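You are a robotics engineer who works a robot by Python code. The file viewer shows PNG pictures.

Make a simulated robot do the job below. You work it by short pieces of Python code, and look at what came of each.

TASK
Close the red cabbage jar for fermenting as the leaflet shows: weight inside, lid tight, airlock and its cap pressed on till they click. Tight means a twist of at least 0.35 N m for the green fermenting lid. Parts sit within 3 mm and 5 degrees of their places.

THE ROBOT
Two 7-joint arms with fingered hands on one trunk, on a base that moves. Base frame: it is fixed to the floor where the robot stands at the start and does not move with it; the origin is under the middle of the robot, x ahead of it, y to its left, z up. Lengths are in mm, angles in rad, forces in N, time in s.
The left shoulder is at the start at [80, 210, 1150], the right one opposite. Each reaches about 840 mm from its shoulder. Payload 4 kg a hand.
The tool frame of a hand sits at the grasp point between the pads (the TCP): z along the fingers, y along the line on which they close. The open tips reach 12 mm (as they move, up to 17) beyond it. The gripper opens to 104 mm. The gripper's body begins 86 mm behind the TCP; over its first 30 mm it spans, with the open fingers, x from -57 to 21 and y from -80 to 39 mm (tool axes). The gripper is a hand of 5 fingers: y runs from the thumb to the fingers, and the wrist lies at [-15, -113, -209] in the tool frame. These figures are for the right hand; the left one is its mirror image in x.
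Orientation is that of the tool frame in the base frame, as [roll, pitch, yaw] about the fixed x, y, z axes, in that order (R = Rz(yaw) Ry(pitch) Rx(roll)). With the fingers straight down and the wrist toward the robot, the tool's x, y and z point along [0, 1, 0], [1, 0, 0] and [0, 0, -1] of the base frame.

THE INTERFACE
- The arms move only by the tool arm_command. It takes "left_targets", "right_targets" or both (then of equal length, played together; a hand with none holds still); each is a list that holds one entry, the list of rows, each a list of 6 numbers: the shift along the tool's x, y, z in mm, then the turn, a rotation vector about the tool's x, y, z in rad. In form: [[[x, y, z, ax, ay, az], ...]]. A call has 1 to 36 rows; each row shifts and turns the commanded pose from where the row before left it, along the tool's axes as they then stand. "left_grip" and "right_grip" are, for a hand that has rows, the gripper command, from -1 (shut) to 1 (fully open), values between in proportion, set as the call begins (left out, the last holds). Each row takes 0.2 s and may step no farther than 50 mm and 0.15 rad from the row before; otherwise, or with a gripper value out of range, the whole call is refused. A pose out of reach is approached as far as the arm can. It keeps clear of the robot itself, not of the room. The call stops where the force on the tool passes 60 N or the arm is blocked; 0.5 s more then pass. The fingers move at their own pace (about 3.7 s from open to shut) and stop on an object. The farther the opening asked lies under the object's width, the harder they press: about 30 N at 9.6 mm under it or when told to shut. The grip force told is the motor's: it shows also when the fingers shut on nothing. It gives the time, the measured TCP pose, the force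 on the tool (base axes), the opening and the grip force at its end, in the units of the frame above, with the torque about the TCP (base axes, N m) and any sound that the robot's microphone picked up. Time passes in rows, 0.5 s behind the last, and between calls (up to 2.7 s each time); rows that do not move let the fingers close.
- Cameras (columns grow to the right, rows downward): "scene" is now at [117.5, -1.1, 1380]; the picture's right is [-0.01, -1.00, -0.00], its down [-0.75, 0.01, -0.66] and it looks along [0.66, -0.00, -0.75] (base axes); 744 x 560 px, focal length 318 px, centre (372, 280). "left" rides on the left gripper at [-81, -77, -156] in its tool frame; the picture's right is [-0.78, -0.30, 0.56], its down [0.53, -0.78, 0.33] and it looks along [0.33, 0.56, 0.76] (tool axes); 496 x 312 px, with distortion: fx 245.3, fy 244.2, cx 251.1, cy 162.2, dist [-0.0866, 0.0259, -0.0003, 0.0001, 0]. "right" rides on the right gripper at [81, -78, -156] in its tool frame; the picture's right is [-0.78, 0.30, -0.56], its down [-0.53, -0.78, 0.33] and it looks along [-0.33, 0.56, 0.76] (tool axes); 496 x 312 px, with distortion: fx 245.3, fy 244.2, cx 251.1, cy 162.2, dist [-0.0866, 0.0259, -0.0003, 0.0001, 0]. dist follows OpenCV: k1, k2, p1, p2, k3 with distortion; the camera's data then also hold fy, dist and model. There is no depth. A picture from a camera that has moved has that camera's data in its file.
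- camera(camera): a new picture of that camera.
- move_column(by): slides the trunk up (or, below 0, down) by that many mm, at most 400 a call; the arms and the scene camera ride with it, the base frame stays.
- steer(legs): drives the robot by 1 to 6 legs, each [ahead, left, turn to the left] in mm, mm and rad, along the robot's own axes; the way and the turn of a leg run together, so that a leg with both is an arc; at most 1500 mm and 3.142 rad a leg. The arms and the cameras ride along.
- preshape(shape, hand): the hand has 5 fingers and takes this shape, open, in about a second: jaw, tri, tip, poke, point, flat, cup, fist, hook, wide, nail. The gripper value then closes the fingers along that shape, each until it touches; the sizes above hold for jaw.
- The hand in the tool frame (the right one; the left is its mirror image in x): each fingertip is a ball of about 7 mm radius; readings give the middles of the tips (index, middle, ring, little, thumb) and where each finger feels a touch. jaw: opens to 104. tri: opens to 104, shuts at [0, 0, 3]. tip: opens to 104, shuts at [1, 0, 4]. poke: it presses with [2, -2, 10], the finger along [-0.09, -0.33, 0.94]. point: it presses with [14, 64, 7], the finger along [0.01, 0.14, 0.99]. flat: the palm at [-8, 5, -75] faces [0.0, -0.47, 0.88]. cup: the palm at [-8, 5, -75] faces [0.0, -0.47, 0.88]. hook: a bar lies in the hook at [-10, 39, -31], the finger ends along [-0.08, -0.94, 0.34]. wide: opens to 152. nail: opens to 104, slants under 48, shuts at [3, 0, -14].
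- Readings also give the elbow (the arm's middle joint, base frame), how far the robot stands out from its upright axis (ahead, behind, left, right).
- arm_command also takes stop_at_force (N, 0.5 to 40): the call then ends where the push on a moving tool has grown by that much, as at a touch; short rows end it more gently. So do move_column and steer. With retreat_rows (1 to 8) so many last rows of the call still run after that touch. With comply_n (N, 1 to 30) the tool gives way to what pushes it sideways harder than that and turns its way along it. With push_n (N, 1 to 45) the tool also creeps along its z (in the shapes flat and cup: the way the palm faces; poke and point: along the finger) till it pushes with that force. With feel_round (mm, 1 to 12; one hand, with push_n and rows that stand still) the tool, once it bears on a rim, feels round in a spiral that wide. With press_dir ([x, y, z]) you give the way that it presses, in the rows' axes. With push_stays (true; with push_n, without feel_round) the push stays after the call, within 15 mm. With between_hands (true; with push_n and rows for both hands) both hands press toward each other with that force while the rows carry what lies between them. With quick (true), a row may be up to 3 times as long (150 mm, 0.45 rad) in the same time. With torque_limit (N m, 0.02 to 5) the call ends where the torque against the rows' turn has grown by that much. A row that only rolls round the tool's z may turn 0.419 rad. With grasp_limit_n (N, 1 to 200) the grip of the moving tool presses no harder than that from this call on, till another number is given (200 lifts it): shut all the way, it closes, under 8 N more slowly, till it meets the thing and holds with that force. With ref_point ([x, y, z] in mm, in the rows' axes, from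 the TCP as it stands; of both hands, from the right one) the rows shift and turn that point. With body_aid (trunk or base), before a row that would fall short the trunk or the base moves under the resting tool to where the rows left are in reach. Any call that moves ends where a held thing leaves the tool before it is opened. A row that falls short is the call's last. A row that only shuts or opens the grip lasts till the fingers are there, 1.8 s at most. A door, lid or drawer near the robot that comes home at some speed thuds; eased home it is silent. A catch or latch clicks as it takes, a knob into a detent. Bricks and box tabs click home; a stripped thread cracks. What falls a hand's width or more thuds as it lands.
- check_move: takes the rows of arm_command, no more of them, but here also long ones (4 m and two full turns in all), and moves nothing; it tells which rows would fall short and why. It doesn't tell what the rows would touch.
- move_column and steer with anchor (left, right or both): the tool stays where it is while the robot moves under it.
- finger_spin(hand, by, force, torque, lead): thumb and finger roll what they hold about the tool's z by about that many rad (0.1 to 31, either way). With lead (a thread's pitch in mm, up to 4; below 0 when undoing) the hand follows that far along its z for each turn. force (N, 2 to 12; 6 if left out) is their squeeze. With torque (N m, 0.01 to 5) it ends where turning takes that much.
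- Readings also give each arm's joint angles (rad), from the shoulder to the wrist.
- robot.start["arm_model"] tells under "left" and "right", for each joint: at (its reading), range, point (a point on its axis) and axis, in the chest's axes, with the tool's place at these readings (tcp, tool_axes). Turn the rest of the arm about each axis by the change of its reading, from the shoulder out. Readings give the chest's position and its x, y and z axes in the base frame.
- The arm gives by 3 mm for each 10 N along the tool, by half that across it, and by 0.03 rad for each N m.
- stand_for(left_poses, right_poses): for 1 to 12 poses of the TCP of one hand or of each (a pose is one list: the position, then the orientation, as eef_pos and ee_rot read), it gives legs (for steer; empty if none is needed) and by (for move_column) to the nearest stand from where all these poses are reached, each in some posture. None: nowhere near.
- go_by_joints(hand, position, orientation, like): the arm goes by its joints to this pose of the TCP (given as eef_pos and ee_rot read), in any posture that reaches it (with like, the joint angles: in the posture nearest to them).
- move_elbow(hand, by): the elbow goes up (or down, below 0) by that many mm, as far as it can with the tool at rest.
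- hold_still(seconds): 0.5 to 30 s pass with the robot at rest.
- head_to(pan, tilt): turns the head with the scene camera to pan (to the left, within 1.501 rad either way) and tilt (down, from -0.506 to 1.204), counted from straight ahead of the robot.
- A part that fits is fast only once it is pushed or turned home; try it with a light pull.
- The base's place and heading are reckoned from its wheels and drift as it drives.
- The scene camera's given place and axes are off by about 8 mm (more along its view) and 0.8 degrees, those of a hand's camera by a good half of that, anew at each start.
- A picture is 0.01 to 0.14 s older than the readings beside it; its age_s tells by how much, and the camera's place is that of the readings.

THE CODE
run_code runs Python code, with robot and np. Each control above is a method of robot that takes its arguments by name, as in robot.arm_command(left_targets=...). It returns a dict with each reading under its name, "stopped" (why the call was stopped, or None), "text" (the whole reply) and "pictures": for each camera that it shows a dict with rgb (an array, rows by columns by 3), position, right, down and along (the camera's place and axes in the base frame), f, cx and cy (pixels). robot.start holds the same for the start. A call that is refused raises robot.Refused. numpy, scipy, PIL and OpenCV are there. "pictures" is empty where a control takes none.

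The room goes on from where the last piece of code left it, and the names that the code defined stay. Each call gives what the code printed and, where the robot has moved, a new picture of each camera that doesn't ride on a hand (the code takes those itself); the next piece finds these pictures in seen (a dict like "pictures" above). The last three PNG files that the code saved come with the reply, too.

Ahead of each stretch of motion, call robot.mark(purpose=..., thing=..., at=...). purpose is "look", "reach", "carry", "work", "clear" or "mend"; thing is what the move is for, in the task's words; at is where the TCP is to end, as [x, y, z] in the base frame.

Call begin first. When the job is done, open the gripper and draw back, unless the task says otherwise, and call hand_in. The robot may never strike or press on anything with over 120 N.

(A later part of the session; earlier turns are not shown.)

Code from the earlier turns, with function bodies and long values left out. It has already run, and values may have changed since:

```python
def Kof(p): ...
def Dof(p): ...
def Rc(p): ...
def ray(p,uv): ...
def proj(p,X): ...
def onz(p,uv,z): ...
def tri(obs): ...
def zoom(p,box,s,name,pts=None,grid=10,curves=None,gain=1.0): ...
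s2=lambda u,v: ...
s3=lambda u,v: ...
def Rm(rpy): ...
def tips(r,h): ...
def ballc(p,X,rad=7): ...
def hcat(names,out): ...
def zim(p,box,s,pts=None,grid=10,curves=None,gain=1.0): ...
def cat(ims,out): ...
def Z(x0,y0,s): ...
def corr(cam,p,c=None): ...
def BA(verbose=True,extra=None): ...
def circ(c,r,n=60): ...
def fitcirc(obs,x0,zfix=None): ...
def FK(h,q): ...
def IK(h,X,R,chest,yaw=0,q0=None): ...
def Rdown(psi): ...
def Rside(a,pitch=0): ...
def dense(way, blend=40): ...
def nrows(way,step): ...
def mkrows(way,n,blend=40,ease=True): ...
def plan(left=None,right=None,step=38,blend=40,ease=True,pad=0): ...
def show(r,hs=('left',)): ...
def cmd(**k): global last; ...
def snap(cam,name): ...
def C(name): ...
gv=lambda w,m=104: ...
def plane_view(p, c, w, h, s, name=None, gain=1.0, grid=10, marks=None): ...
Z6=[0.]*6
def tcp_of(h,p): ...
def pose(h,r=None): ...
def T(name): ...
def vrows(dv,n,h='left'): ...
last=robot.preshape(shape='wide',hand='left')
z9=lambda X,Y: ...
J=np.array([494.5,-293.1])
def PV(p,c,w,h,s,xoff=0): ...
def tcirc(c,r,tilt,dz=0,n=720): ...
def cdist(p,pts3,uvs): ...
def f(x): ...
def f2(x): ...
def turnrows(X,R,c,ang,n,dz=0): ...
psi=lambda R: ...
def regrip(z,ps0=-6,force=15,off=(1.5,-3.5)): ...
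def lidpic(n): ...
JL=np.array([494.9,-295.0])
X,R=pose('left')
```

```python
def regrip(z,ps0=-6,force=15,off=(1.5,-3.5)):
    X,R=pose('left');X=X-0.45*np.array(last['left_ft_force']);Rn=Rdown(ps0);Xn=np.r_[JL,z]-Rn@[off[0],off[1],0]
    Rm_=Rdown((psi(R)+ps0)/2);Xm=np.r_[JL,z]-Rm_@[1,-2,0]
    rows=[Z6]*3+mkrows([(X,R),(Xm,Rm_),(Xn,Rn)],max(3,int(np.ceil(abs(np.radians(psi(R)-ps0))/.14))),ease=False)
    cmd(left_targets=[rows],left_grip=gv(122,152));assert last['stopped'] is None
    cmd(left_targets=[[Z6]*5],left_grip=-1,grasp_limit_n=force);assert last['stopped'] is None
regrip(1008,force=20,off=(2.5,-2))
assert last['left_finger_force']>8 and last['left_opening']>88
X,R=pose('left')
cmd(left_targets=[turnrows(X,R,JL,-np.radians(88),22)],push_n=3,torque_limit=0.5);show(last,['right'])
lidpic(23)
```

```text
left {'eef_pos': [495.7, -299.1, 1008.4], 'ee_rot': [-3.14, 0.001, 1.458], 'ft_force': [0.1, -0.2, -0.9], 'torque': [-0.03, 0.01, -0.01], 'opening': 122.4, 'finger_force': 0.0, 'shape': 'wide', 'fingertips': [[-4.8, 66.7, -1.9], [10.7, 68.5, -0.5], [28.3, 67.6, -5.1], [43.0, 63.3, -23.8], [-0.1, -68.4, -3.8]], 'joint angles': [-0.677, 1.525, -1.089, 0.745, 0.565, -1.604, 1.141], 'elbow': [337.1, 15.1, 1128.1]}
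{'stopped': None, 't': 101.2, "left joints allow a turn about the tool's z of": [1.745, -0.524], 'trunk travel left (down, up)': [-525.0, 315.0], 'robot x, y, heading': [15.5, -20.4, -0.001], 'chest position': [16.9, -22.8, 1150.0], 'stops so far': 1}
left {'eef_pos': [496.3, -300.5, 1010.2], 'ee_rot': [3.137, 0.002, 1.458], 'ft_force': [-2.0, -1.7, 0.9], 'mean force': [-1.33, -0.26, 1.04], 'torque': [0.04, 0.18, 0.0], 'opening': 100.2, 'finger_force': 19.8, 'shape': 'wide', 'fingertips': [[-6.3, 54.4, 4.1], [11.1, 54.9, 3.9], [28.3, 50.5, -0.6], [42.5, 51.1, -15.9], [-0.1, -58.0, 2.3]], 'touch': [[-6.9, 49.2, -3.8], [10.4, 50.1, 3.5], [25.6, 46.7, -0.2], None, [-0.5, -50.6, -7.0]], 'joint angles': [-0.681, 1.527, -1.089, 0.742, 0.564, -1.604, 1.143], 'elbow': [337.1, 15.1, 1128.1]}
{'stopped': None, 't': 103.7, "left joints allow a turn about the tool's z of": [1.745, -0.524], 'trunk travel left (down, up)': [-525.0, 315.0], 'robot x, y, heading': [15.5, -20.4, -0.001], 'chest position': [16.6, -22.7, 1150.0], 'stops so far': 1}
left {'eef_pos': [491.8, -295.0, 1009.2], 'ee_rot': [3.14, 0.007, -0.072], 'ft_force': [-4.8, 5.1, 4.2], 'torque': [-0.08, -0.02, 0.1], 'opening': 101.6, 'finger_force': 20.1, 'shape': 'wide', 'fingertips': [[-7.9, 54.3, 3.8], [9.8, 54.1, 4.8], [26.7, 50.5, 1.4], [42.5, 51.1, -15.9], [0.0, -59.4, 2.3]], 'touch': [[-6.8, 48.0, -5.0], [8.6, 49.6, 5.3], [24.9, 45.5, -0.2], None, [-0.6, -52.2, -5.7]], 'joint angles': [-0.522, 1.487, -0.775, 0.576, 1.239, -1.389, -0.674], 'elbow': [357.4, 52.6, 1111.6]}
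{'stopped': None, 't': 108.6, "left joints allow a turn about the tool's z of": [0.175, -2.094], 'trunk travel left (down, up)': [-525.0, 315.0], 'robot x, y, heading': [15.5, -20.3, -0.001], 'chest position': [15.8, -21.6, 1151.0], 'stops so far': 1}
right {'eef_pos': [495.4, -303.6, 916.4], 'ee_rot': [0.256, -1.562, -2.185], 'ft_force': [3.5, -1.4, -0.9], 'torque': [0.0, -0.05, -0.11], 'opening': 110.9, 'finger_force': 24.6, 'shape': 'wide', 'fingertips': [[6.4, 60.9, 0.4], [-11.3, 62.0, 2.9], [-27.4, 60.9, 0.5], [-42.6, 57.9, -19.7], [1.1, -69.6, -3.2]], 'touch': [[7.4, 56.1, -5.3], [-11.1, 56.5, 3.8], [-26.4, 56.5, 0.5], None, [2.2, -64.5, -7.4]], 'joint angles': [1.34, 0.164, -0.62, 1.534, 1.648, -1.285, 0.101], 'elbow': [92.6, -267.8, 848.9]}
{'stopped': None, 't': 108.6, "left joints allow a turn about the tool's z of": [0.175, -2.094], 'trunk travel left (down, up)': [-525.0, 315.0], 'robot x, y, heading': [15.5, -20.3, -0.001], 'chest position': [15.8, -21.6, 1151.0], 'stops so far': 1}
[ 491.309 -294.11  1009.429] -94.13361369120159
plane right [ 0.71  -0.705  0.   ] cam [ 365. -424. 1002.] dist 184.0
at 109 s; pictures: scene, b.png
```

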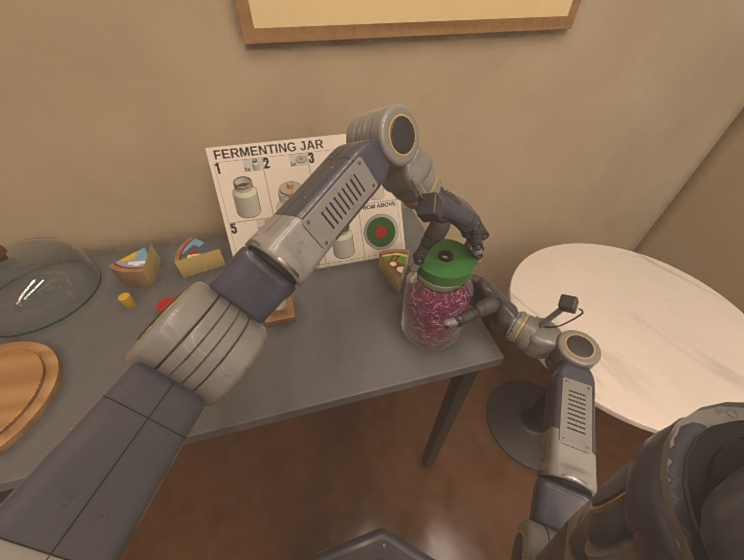

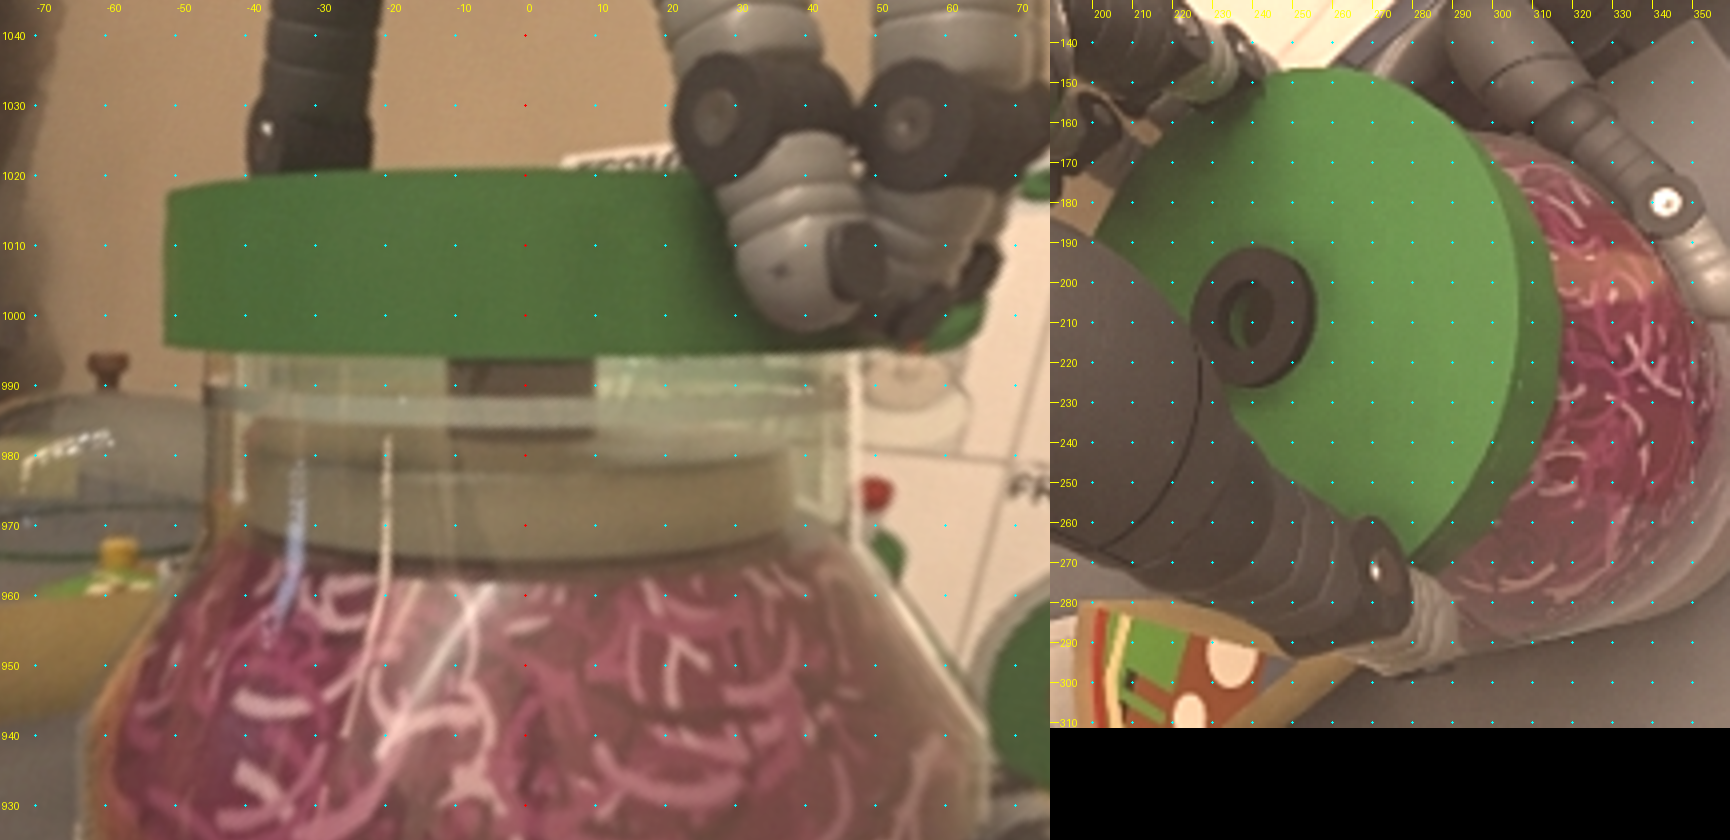

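```python
JL=np.array([494.6,-294.3])
regrip(1006.5,ps0=-10,force=20,off=(2,-2))
assert last['left_finger_force']>8 and last['left_opening']>88
X,R=pose('left')
cmd(left_targets=[turnrows(X,R,JL,-np.radians(84),22)],push_n=3,torque_limit=0.5);show(last,['right'])
lidpic(24)
```

```text
left {'eef_pos': [494.9, -297.8, 1006.3], 'ee_rot': [3.131, -0.003, 1.393], 'ft_force': [-0.2, 0.2, -0.7], 'torque': [0.01, -0.01, -0.05], 'opening': 118.0, 'finger_force': 0.0, 'shape': 'wide', 'fingertips': [[-6.3, 67.5, -0.8], [10.8, 68.2, -0.5], [27.2, 67.8, -5.2], [42.4, 65.8, -25.2], [-1.4, -67.1, -4.1]], 'joint angles': [-0.661, 1.48, -1.012, 0.799, 0.497, -1.599, 1.07], 'elbow': [339.4, 21.9, 1112.6]}
{'stopped': None, 't': 113.1, "left joints allow a turn about the tool's z of": [1.745, -0.524], 'trunk travel left (down, up)': [-526.0, 314.0], 'robot x, y, heading': [15.5, -20.4, -0.001], 'chest position': [16.3, -23.1, 1151.2], 'stops so far': 1}
left {'eef_pos': [495.9, -296.1, 1007.1], 'ee_rot': [3.132, -0.002, 1.389], 'ft_force': [2.0, 0.4, 1.8], 'mean force': [2.4, 0.28, 2.03], 'torque': [-0.01, 0.01, 0.01], 'opening': 93.1, 'finger_force': 13.9, 'shape': 'wide', 'fingertips': [[-6.0, 56.6, 3.3], [10.8, 53.5, 4.4], [26.9, 51.2, -0.1], [42.6, 58.1, -20.7], [-0.7, -58.2, 1.9]], 'touch': [[-5.7, 48.9, -8.3], [11.2, 49.2, 4.3], [23.8, 46.4, -0.7], None, [-1.0, -50.8, -8.5]], 'joint angles': [-0.663, 1.484, -1.011, 0.796, 0.497, -1.599, 1.066], 'elbow': [339.4, 21.9, 1112.6]}
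{'stopped': None, 't': 115.6, "left joints allow a turn about the tool's z of": [1.745, -0.524], 'trunk travel left (down, up)': [-526.0, 314.0], 'robot x, y, heading': [15.5, -20.4, -0.001], 'chest position': [16.5, -22.7, 1151.2], 'stops so far': 1}
left {'eef_pos': [492.8, -295.7, 1006.5], 'ee_rot': [3.13, 0.01, -0.069], 'ft_force': [2.8, 4.1, 2.2], 'torque': [-0.07, 0.02, 0.25], 'opening': 93.1, 'finger_force': 19.5, 'shape': 'wide', 'fingertips': [[-4.7, 55.3, 3.8], [11.9, 53.0, 4.3], [27.7, 48.0, 0.8], [43.5, 48.8, -15.8], [-0.4, -59.2, 0.7]], 'touch': [[-6.8, 46.9, -7.0], [11.1, 48.2, 5.0], [25.0, 43.9, 1.4], None, [-1.6, -53.0, -6.6]], 'joint angles': [-0.529, 1.466, -0.721, 0.592, 1.189, -1.396, -0.674], 'elbow': [357.0, 50.4, 1105.0]}
{'stopped': None, 't': 120.5, "left joints allow a turn about the tool's z of": [0.349, -2.094], 'trunk travel left (down, up)': [-526.0, 314.0], 'robot x, y, heading': [15.5, -20.4, -0.001], 'chest position': [17.6, -21.9, 1150.1], 'stops so far': 1}
right {'eef_pos': [495.1, -303.5, 916.4], 'ee_rot': [0.207, -1.561, -2.134], 'ft_force': [0.9, -1.8, 0.2], 'torque': [0.03, -0.1, -0.08], 'opening': 110.8, 'finger_force': 25.1, 'shape': 'wide', 'fingertips': [[5.4, 60.4, 1.1], [-10.9, 61.2, 4.0], [-27.4, 60.9, 0.5], [-42.6, 57.9, -19.7], [1.1, -69.6, -3.2]], 'touch': [[6.9, 56.5, -4.9], [-10.4, 56.5, 3.9], [-27.0, 57.2, -0.1], None, [2.0, -64.2, -7.9]], 'joint angles': [1.342, 0.164, -0.62, 1.538, 1.648, -1.29, 0.103], 'elbow': [93.2, -263.9, 851.1]}
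{'stopped': None, 't': 120.5, "left joints allow a turn about the tool's z of": [0.349, -2.094], 'trunk travel left (down, up)': [-526.0, 314.0], 'robot x, y, heading': [15.5, -20.4, -0.001], 'chest position': [17.6, -21.9, 1150.1], 'stops so far': 1}
[ 492.614 -295.461 1007.544] -93.88951667864545
plane right [ 0.709 -0.705  0.   ] cam [ 364. -425. 1002.] dist 186.0
at 121 s; pictures: scene, b.png
```

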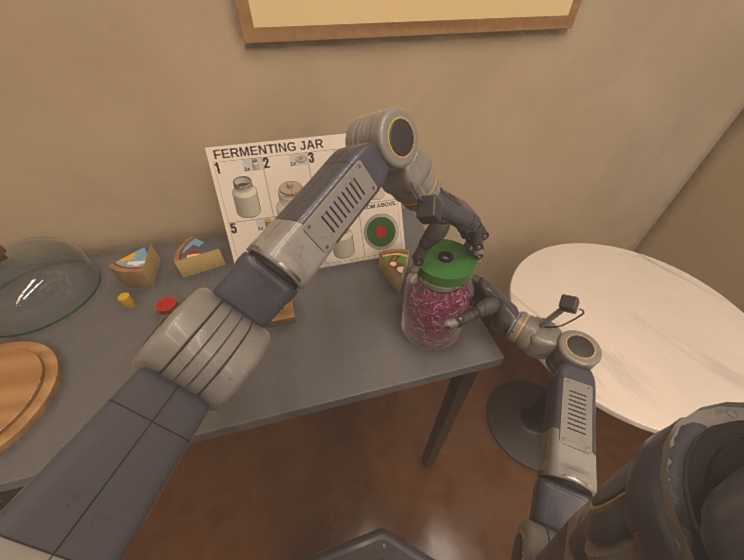

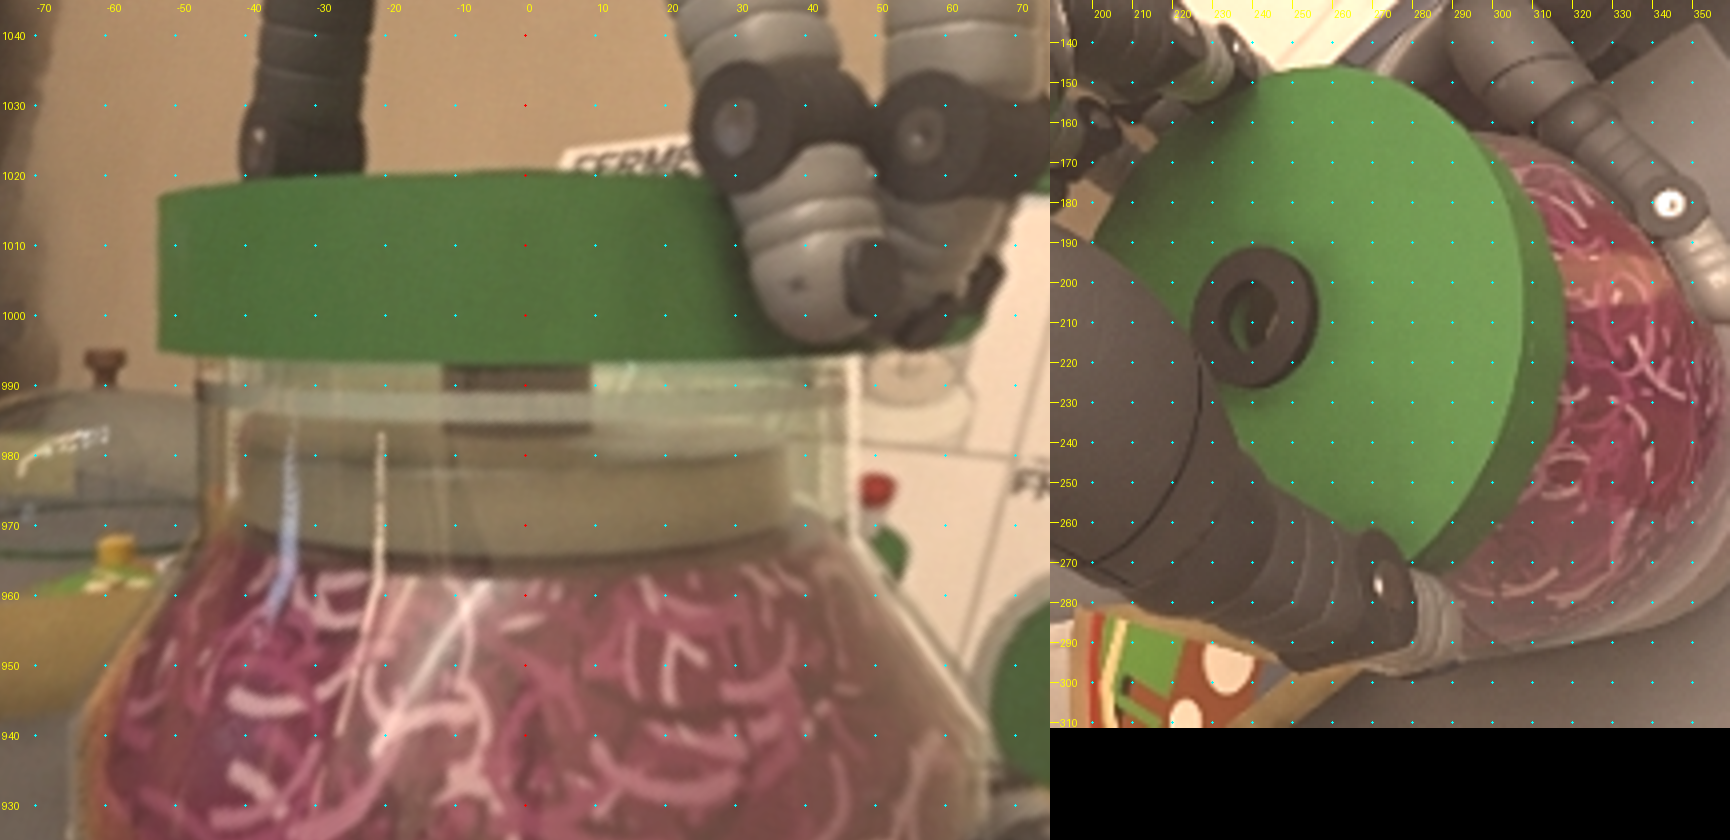

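```python
X,R=pose('left');rows=turnrows(X,R,JL,-np.radians(14),8)
ck=robot.check_move(left_targets=[rows])['text'];print(ck);assert ck.startswith('every')
cmd(left_targets=[rows],torque_limit=0.3);show(last,['right'])
lidpic(25)
X=T('L25')[0];F=np.array(last['left_ft_force']);print('torque about lid axis',last['left_torque'][2]+((X[0]-JL[0])*F[1]-(X[1]-JL[1])*F[0])/1000)
```

```text
every row is in reach
left fingertips at the last pose, as now bent (base frame): [[468.0, -346.0, 1002.0], [484.0, -350.0, 1002.0], [501.0, -350.0, 1005.0], [515.0, -356.0, 1021.0], [507.0, -239.0, 1005.0]]
left {'eef_pos': [492.7, -295.2, 1006.4], 'ee_rot': [3.128, 0.011, -0.274], 'ft_force': [-1.7, 3.0, 1.7], 'torque': [-0.06, 0.01, 0.45], 'opening': 92.8, 'finger_force': 19.6, 'shape': 'wide', 'fingertips': [[-7.6, 55.3, 3.5], [10.0, 51.6, 4.5], [27.5, 48.9, 1.0], [43.0, 49.8, -15.1], [0.8, -59.6, 0.7]], 'touch': [[-7.2, 47.2, -7.3], [10.3, 48.1, 4.9], [23.8, 43.8, 1.0], None, [-0.2, -53.1, -7.4]], 'joint angles': [-0.595, 1.548, -0.674, 0.344, 1.26, -1.461, -0.988], 'elbow': [349.0, 31.7, 1126.7]}
{'stopped': 'stopped in row 8 (left hand): the torque grew by the amount asked; the commanded pose is now the measured one', 't': 123.7, "left joints allow a turn about the tool's z of": [0.0, -2.269], 'trunk travel left (down, up)': [-525.0, 315.0], 'robot x, y, heading': [15.5, -20.4, -0.001], 'chest position': [16.6, -22.1, 1150.7], 'stops so far': 1, 'stopped in row 8 (left hand)': 'the torque grew by the amount asked; the commanded pose is now the measured one'}
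right {'eef_pos': [495.1, -303.7, 916.4], 'ee_rot': [0.29, -1.56, -2.218], 'ft_force': [0.9, -0.3, 0.1], 'torque': [0.02, -0.07, -0.06], 'opening': 110.8, 'finger_force': 25.0, 'shape': 'wide', 'fingertips': [[5.4, 60.4, 1.1], [-10.9, 61.2, 4.0], [-27.4, 60.9, 0.5], [-42.6, 57.9, -19.7], [1.1, -69.6, -3.2]], 'touch': [[7.2, 56.4, -3.5], [-11.2, 56.8, 4.0], [-27.2, 57.2, 0.7], None, [1.5, -64.3, -7.5]], 'joint angles': [1.34, 0.162, -0.62, 1.536, 1.648, -1.286, 0.101], 'elbow': [93.2, -263.9, 851.1]}
{'stopped': 'stopped in row 8 (left hand): the torque grew by the amount asked; the commanded pose is now the measured one', 't': 123.7, "left joints allow a turn about the tool's z of": [0.0, -2.269], 'trunk travel left (down, up)': [-525.0, 315.0], 'robot x, y, heading': [15.5, -20.4, -0.001], 'chest position': [16.6, -22.1, 1150.7], 'stops so far': 1, 'stopped in row 8 (left hand)': 'the torque grew by the amount asked; the commanded pose is now the measured one'}
[ 491.528 -294.766 1007.911] -105.6318047807766
plane right [ 0.708 -0.706  0.   ] cam [ 363. -425. 1002.] dist 186.0
torque about lid axis 0.4399918099239174
at 124 s; pictures: scene, b.png
```

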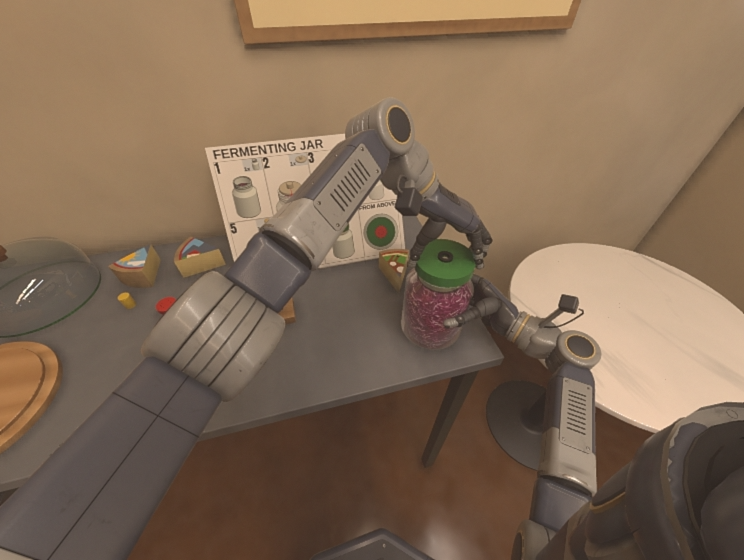

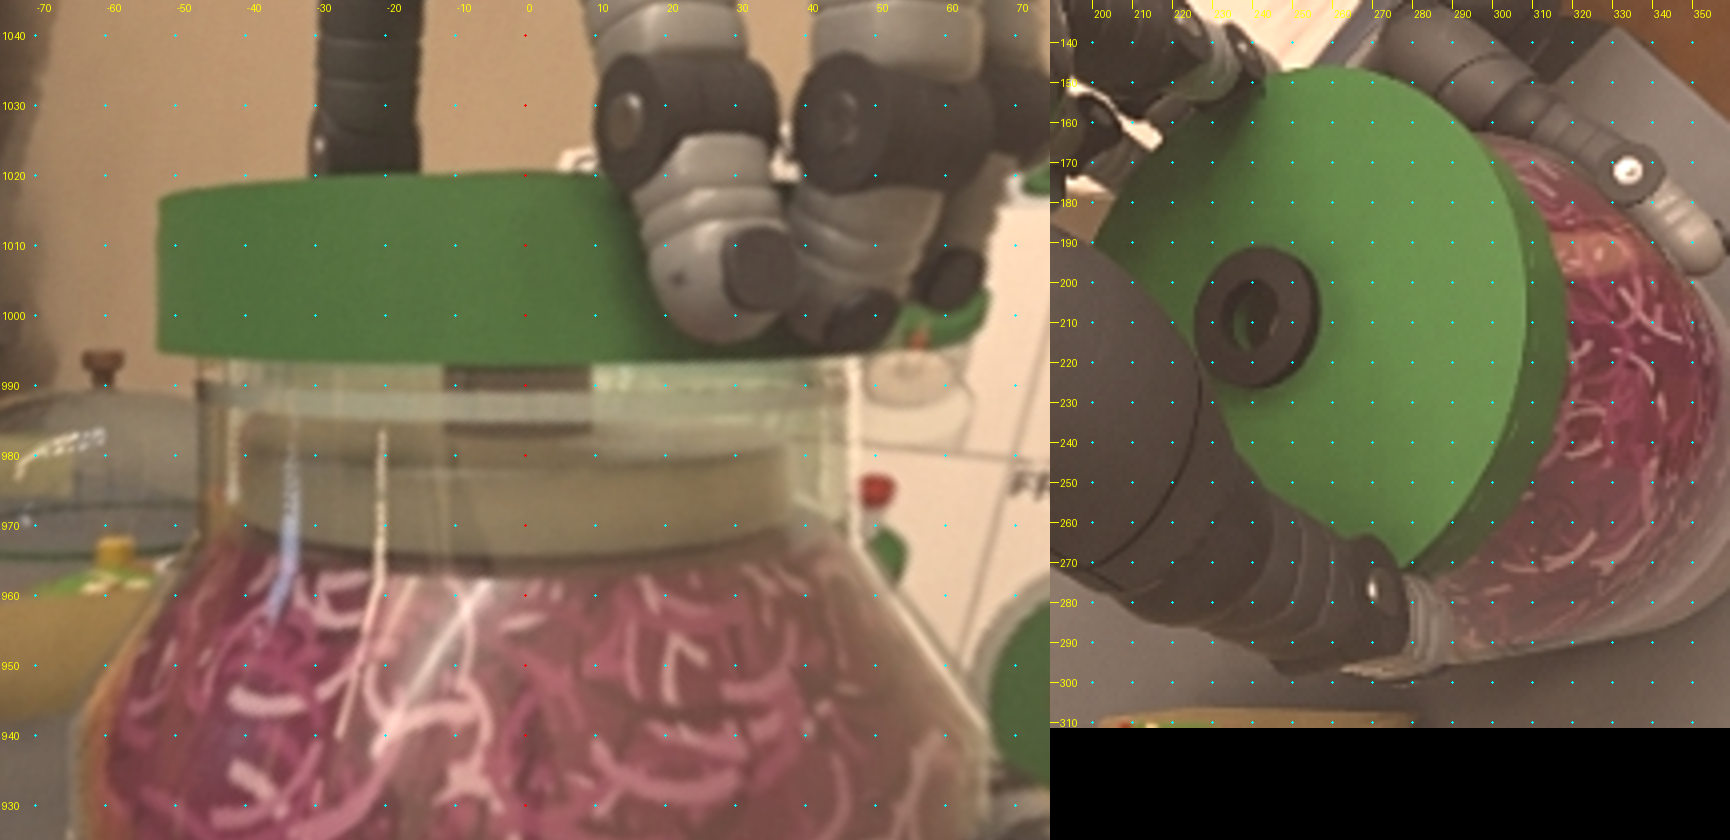

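```python
last['left_ft_force']=[0,0,0]
regrip(1006.5,ps0=-66,force=22,off=(2,-2))
assert last['left_finger_force']>8 and last['left_opening']>88
X,R=pose('left');print(psi(R))
cmd(left_targets=[turnrows(X,R,JL,-np.radians(27),14)],torque_limit=0.62);show(last,['right'])
lidpic(26)
X=T('L26')[0];F=np.array(last['left_ft_force']);print('torque about lid axis',last['left_torque'][2]+((X[0]-JL[0])*F[1]-(X[1]-JL[1])*F[0])/1000)
```

```text
left {'eef_pos': [493.0, -298.8, 1005.5], 'ee_rot': [-3.137, -0.008, 0.405], 'ft_force': [-0.2, 0.4, -0.2], 'torque': [0.01, 0.01, -0.03], 'opening': 122.1, 'finger_force': 0.1, 'shape': 'wide', 'fingertips': [[-5.8, 66.7, -2.0], [11.1, 68.6, -1.4], [27.2, 68.7, -4.8], [43.5, 66.6, -25.6], [0.4, -67.9, -3.3]], 'joint angles': [-0.492, 1.393, -0.803, 0.867, 0.899, -1.346, -0.033], 'elbow': [361.7, 63.5, 1084.3]}
{'stopped': None, 't': 126.7, "left joints allow a turn about the tool's z of": [0.698, -1.571], 'trunk travel left (down, up)': [-525.0, 315.0], 'robot x, y, heading': [15.5, -20.4, -0.001], 'chest position': [16.7, -22.5, 1150.7], 'stops so far': 1}
left {'eef_pos': [492.2, -296.0, 1007.7], 'ee_rot': [-3.139, -0.007, 0.404], 'ft_force': [-1.6, 2.8, 4.7], 'mean force': [-0.32, 0.75, 2.63], 'torque': [0.05, 0.02, -0.06], 'opening': 100.7, 'finger_force': 21.9, 'shape': 'wide', 'fingertips': [[-7.3, 54.7, 4.2], [11.0, 53.1, 5.0], [28.4, 48.8, -0.2], [42.0, 47.4, -13.9], [-1.0, -59.0, 2.1]], 'touch': [[-6.3, 47.8, -6.7], [10.1, 49.0, 3.7], [25.5, 43.8, 0.3], None, [-0.3, -50.7, -6.1]], 'joint angles': [-0.483, 1.4, -0.826, 0.873, 0.918, -1.339, -0.024], 'elbow': [358.5, 63.9, 1084.6]}
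{'stopped': None, 't': 129.1, "left joints allow a turn about the tool's z of": [0.698, -1.571], 'trunk travel left (down, up)': [-525.0, 315.0], 'robot x, y, heading': [15.5, -20.3, -0.001], 'chest position': [16.2, -21.9, 1151.1], 'stops so far': 1}
-66.79905378803844
left {'eef_pos': [492.0, -295.6, 1007.6], 'ee_rot': [-3.131, -0.007, 0.314], 'ft_force': [-2.3, -0.1, 0.8], 'torque': [-0.05, -0.08, 0.44], 'opening': 99.6, 'finger_force': 22.2, 'shape': 'wide', 'fingertips': [[-5.9, 53.9, 3.6], [11.0, 53.1, 5.0], [27.1, 50.2, 0.1], [42.3, 49.6, -14.8], [1.4, -57.2, 1.8]], 'touch': [[-6.2, 47.8, -5.9], [10.3, 48.8, 3.5], [25.0, 44.7, 0.6], None, [1.3, -51.2, -6.3]], 'joint angles': [-0.489, 1.408, -0.803, 0.829, 0.97, -1.347, -0.147], 'elbow': [359.0, 62.3, 1090.9]}
{'stopped': 'stopped in row 5 (left hand): the torque grew by the amount asked; the commanded pose is now the measured one', 't': 131.0, "left joints allow a turn about the tool's z of": [0.524, -1.571], 'trunk travel left (down, up)': [-526.0, 314.0], 'robot x, y, heading': [15.5, -20.4, -0.001], 'chest position': [16.2, -22.5, 1151.1], 'stops so far': 1, 'stopped in row 5 (left hand)': 'the torque grew by the amount asked; the commanded pose is now the measured one'}
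right {'eef_pos': [495.1, -303.8, 916.4], 'ee_rot': [0.29, -1.56, -2.218], 'ft_force': [1.3, 1.0, 0.6], 'torque': [0.0, -0.12, -0.02], 'opening': 110.8, 'finger_force': 25.1, 'shape': 'wide', 'fingertips': [[5.4, 60.4, 1.1], [-10.9, 61.2, 4.0], [-27.4, 60.9, 0.5], [-42.6, 57.9, -19.7], [1.1, -69.6, -3.2]], 'touch': [[6.4, 56.1, -3.5], [-10.8, 57.4, 4.3], [-27.3, 55.8, 0.5], None, [1.9, -64.7, -8.0]], 'joint angles': [1.339, 0.162, -0.62, 1.536, 1.648, -1.285, 0.099], 'elbow': [92.1, -264.2, 851.7]}
{'stopped': 'stopped in row 5 (left hand): the torque grew by the amount asked; the commanded pose is now the measured one', 't': 131.0, "left joints allow a turn about the tool's z of": [0.524, -1.571], 'trunk travel left (down, up)': [-526.0, 314.0], 'robot x, y, heading': [15.5, -20.4, -0.001], 'chest position': [16.2, -22.5, 1151.1], 'stops so far': 1, 'stopped in row 5 (left hand)': 'the torque grew by the amount asked; the commanded pose is now the measured one'}
[ 492.211 -296.509 1008.22 ] -72.09109778257003
plane right [ 0.709 -0.705  0.   ] cam [ 363. -425. 1000.] dist 186.0
torque about lid axis 0.43515875732233167
at 131 s; pictures: scene, b.png
```

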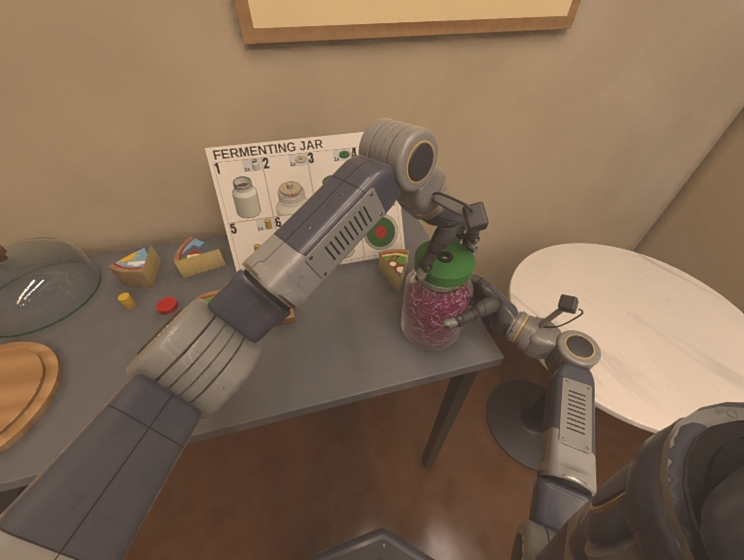

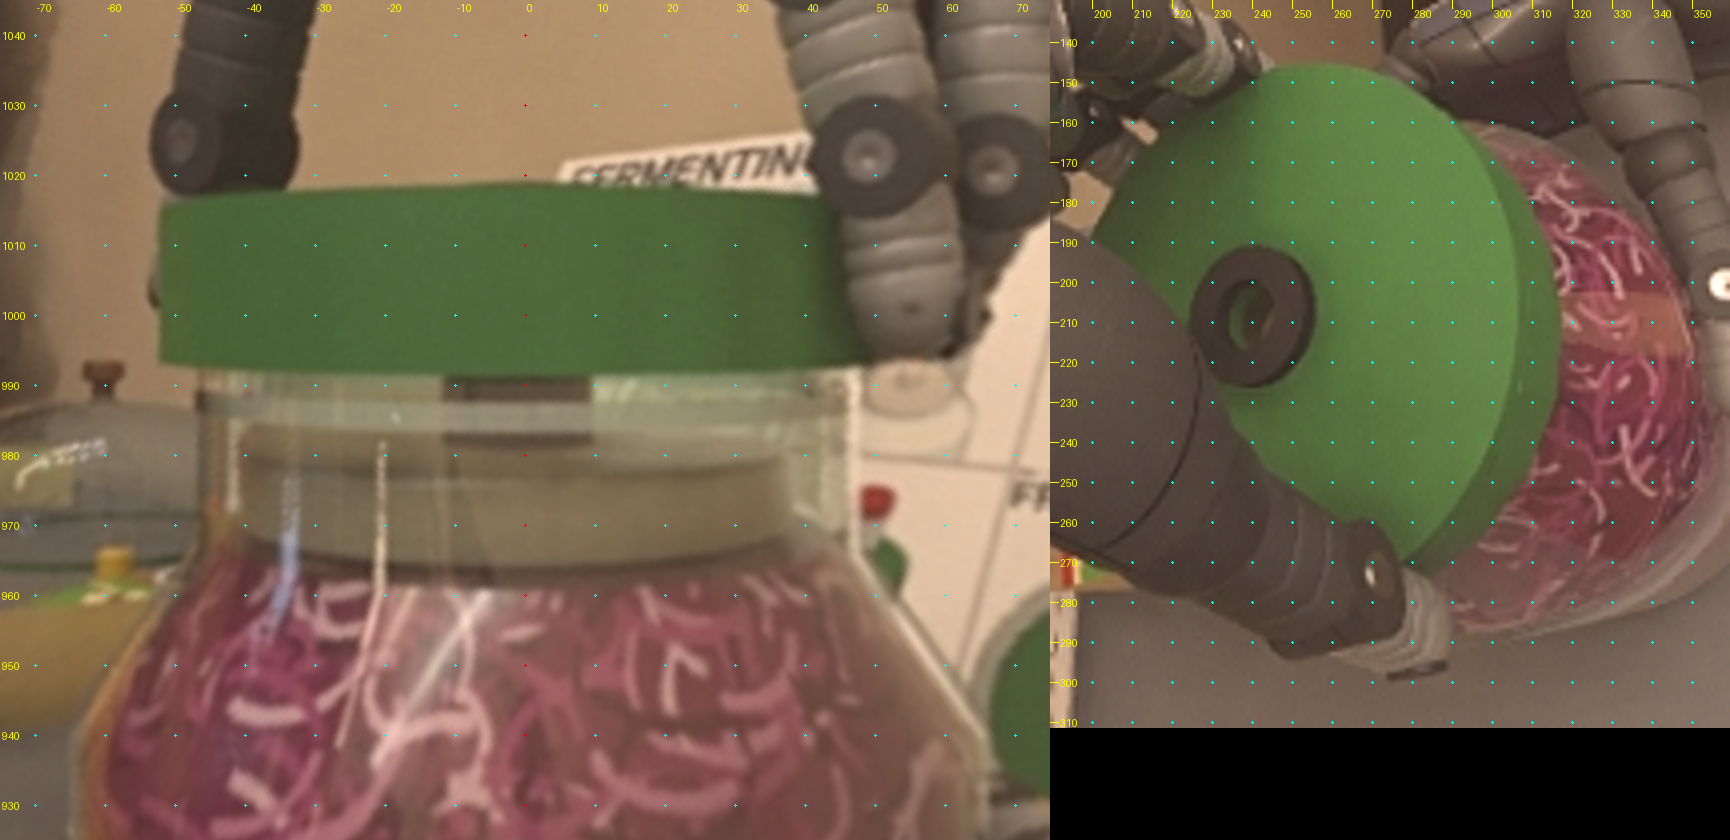

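```python
X,R=pose('left')
cmd(left_targets=[turnrows(X,R,JL,-np.radians(7),5)+[Z6]*2],torque_limit=0.26);show(last,['right'])
lidpic(27)
X=T('L27')[0];F=np.array(last['left_ft_force']);print('torque about lid axis',last['left_torque'][2]+((X[0]-JL[0])*F[1]-(X[1]-JL[1])*F[0])/1000)
```

```text
left {'eef_pos': [493.0, -296.7, 1007.5], 'ee_rot': [-3.132, -0.008, 0.192], 'ft_force': [-2.6, 0.9, 0.2], 'mean force': [-3.06, 0.39, 0.22], 'torque': [-0.08, -0.05, 0.55], 'opening': 99.9, 'finger_force': 22.0, 'shape': 'wide', 'fingertips': [[-7.5, 53.7, 3.8], [11.0, 53.1, 5.0], [27.1, 49.1, 0.3], [42.3, 49.6, -14.8], [1.4, -57.2, 1.8]], 'touch': [[-5.4, 47.9, -5.8], [9.8, 50.0, 3.7], [25.2, 43.1, 0.1], None, [1.9, -52.9, -5.5]], 'joint angles': [-0.496, 1.421, -0.773, 0.768, 1.035, -1.354, -0.312], 'elbow': [358.7, 60.3, 1094.0]}
{'stopped': None, 't': 133.3, "left joints allow a turn about the tool's z of": [0.524, -1.745], 'trunk travel left (down, up)': [-526.0, 314.0], 'robot x, y, heading': [15.5, -20.4, -0.001], 'chest position': [16.8, -22.4, 1150.7], 'stops so far': 1}
right {'eef_pos': [495.5, -304.3, 916.5], 'ee_rot': [0.215, -1.563, -2.16], 'ft_force': [-0.4, -0.4, 0.4], 'mean force': [0.67, 0.25, 0.19], 'torque': [-0.02, -0.07, -0.5], 'opening': 110.7, 'finger_force': 25.1, 'shape': 'wide', 'fingertips': [[5.4, 60.4, 1.1], [-10.9, 61.2, 4.0], [-27.4, 60.9, 0.5], [-42.6, 57.9, -19.7], [1.1, -69.6, -3.2]], 'touch': [[7.0, 56.2, -3.8], [-11.5, 57.0, 4.4], [-27.5, 55.3, 0.0], None, [1.2, -64.1, -5.4]], 'joint angles': [1.344, 0.152, -0.618, 1.546, 1.639, -1.276, 0.101], 'elbow': [88.8, -260.7, 851.9]}
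{'stopped': None, 't': 133.3, "left joints allow a turn about the tool's z of": [0.524, -1.745], 'trunk travel left (down, up)': [-526.0, 314.0], 'robot x, y, heading': [15.5, -20.4, -0.001], 'chest position': [16.8, -22.4, 1150.7], 'stops so far': 1}
[ 491.825 -295.545 1007.286] -78.97039200635905
plane right [ 0.707 -0.707  0.   ] cam [ 363. -424. 1000.] dist 186.0
torque about lid axis 0.5442654007006953
at 133 s; pictures: scene, b.png
```

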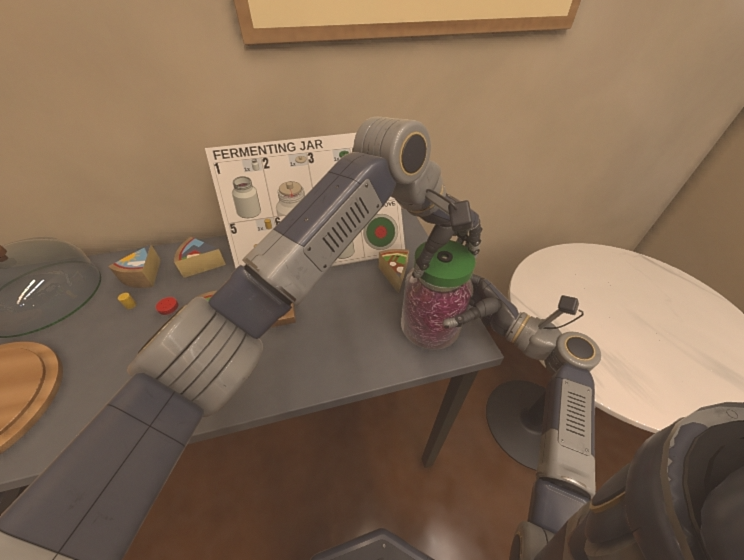

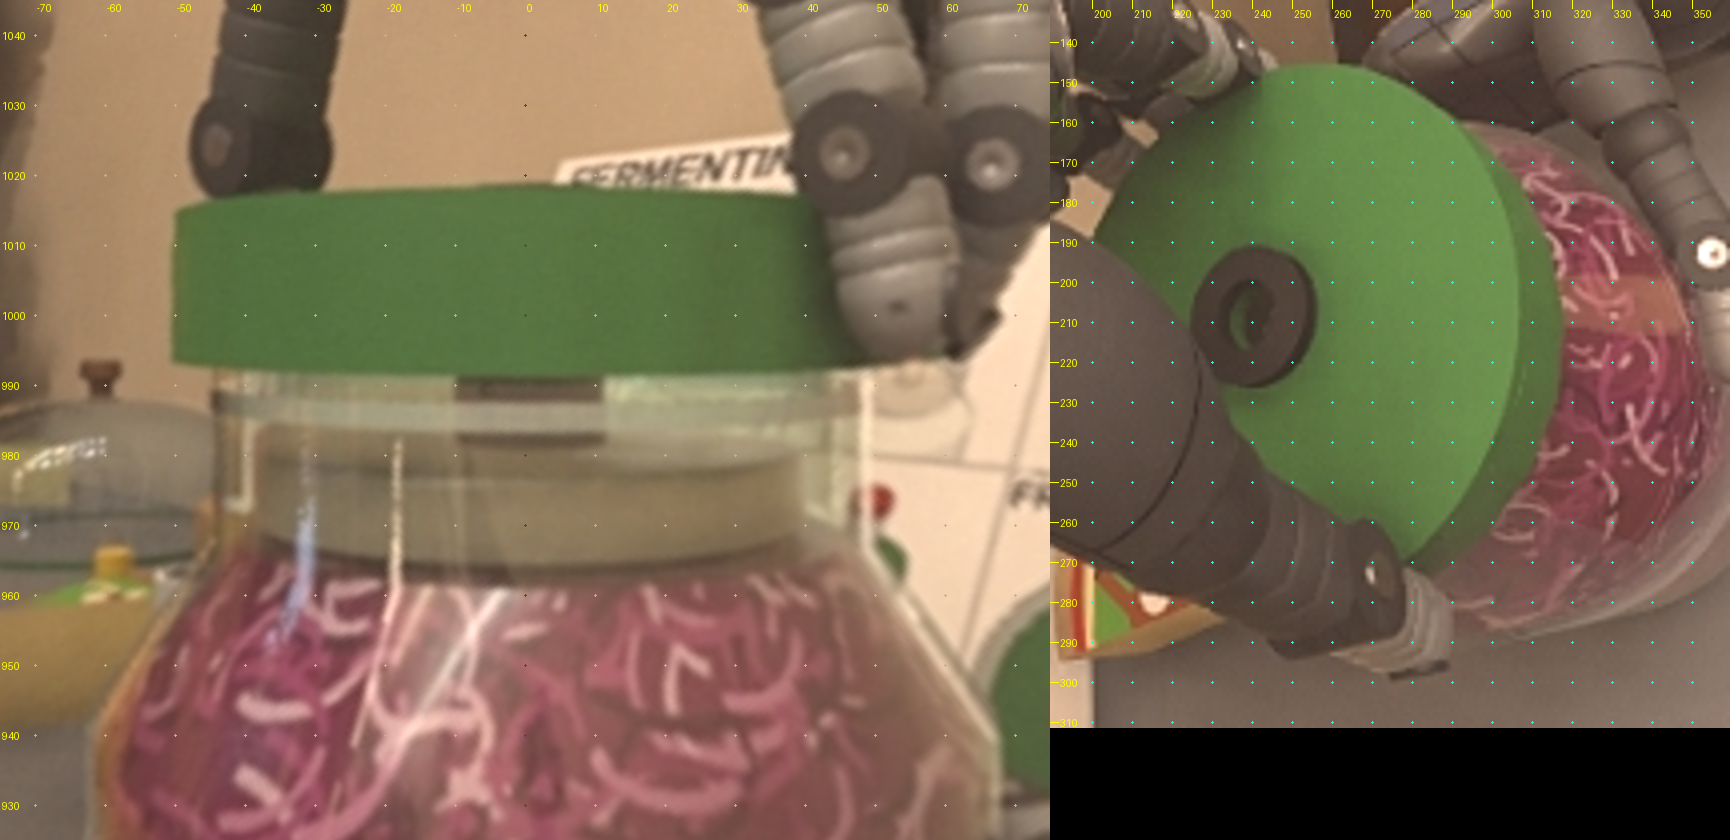

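```python
X,R=pose('left');AL=np.array([622.3,6.3]);RA=Rdown(-35)
robot.mark(purpose='clear',thing='green fermenting lid',at=[X[0],X[1],1060])
cmd(left_targets=[[Z6]*3],left_grip=gv(122,152));assert last['left_finger_force']<2
pl=plan(left=[((X[0],X[1],1065),Rdown(-72)),((570,-110,1050),Rdown(-50)),((*AL,950),RA)],blend=35,pad=1)
ck=robot.check_move(**pl)['text'];print(ck);assert ck.startswith('every')
robot.mark(purpose='reach',thing='airlock',at=[622.3,6.3,893])
cmd(**pl)
last=robot.preshape(shape='tri',hand='left');show(last,['left','right'])
L28=snap('left','L28');R28=snap('right','R28');S28=snap('scene','S28');print(T('L28')[0])
cat([zim(L28,(200,130,370,300),6,curves=[proj(L28,circ((*AL,903.5),18.5))])],'a.png')
cat([plane_view(R28,(*JL,1000),65,50,6),plane_view(S28,(*JL,1000),65,70,6)],'b.png')
```

```text
left {'eef_pos': [494.3, -294.0, 1007.5], 'ee_rot': [-3.133, -0.008, 0.172], 'ft_force': [0.2, 0.0, 0.6], 'mean force': [-0.69, -0.17, 0.16], 'torque': [-0.01, 0.01, 0.04], 'opening': 123.4, 'finger_force': 0.0, 'shape': 'wide', 'fingertips': [[-5.9, 67.1, -3.6], [10.9, 67.5, -0.2], [26.5, 69.1, -5.6], [41.5, 62.8, -22.9], [0.2, -67.2, -2.5]], 'joint angles': [-0.497, 1.421, -0.768, 0.759, 1.047, -1.356, -0.34], 'elbow': [358.7, 60.3, 1094.0]}
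{'stopped': None, 't': 134.9, "left joints allow a turn about the tool's z of": [0.524, -1.745], 'trunk travel left (down, up)': [-526.0, 314.0], 'robot x, y, heading': [15.5, -20.4, -0.001], 'chest position': [17.2, -22.5, 1150.7], 'stops so far': 1}
every row is in reach
left fingertips at the last pose, as now bent (base frame): [[673.0, -36.0, 954.0], [683.0, -23.0, 952.0], [693.0, -10.0, 956.0], [697.0, 5.0, 974.0], [565.0, 46.0, 954.0]]
left {'eef_pos': [619.4, 6.7, 950.6], 'ee_rot': [-3.139, 0.0, 0.958], 'ft_force': [-0.3, -0.1, -0.2], 'torque': [-0.01, 0.05, 0.0], 'opening': 123.5, 'finger_force': 0.1, 'shape': 'wide', 'fingertips': [[-5.9, 67.1, -3.6], [10.9, 67.5, -0.2], [26.5, 69.1, -5.6], [41.5, 62.8, -22.9], [0.2, -67.2, -2.5]], 'joint angles': [0.209, 1.093, -0.771, 1.311, 0.752, -1.443, 0.059], 'elbow': [344.3, 256.7, 1000.9]}
{'stopped': None, 't': 138.5, "left joints allow a turn about the tool's z of": [1.396, -2.269], 'trunk travel left (down, up)': [-526.0, 314.0], 'robot x, y, heading': [15.5, -20.4, -0.001], 'chest position': [17.1, -21.8, 1150.0], 'stops so far': 1}
left {'eef_pos': [619.4, 6.6, 950.9], 'ee_rot': [-3.141, -0.002, 0.958], 'ft_force': [0.3, -0.5, -0.1], 'torque': [0.0, -0.02, 0.01], 'opening': 101.8, 'finger_force': 0.1, 'shape': 'tri', 'fingertips': [[-8.5, 58.7, 2.8], [9.3, 59.6, 4.2], [25.0, -7.3, -53.0], [37.4, -9.5, -57.7], [-0.2, -60.2, 1.8]], 'joint angles': [0.208, 1.093, -0.773, 1.311, 0.752, -1.443, 0.059], 'elbow': [344.3, 256.7, 1000.9]}
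right {'eef_pos': [495.5, -304.2, 916.5], 'ee_rot': [0.321, -1.56, -2.262], 'ft_force': [0.4, -1.0, 0.0], 'torque': [-0.01, -0.07, -0.44], 'opening': 110.6, 'finger_force': 25.1, 'shape': 'wide', 'fingertips': [[5.4, 60.4, 1.1], [-10.9, 61.2, 4.0], [-27.4, 60.9, 0.5], [-42.6, 57.9, -19.7], [1.1, -69.6, -3.2]], 'touch': [[6.8, 56.2, -3.7], [-11.7, 56.6, 4.6], [-27.7, 56.2, 0.9], None, [2.0, -63.9, -5.7]], 'joint angles': [1.344, 0.155, -0.616, 1.543, 1.642, -1.279, 0.101], 'elbow': [86.4, -263.3, 852.3]}
{'stopped': None, 't': 139.4, 'trunk travel left (down, up)': [-526.0, 314.0], 'robot x, y, heading': [15.5, -20.4, -0.001], 'chest position': [17.1, -21.8, 1150.0], 'stops so far': 1}
[620.041   7.195 951.39 ]
plane right [ 0.704 -0.71   0.   ] cam [ 363. -425. 1001.] dist 185.0
plane right [-0.569 -0.822  0.   ] cam [ 147.  -54. 1373.] dist 423.0
at 139 s; pictures: scene, a.png, b.png
```

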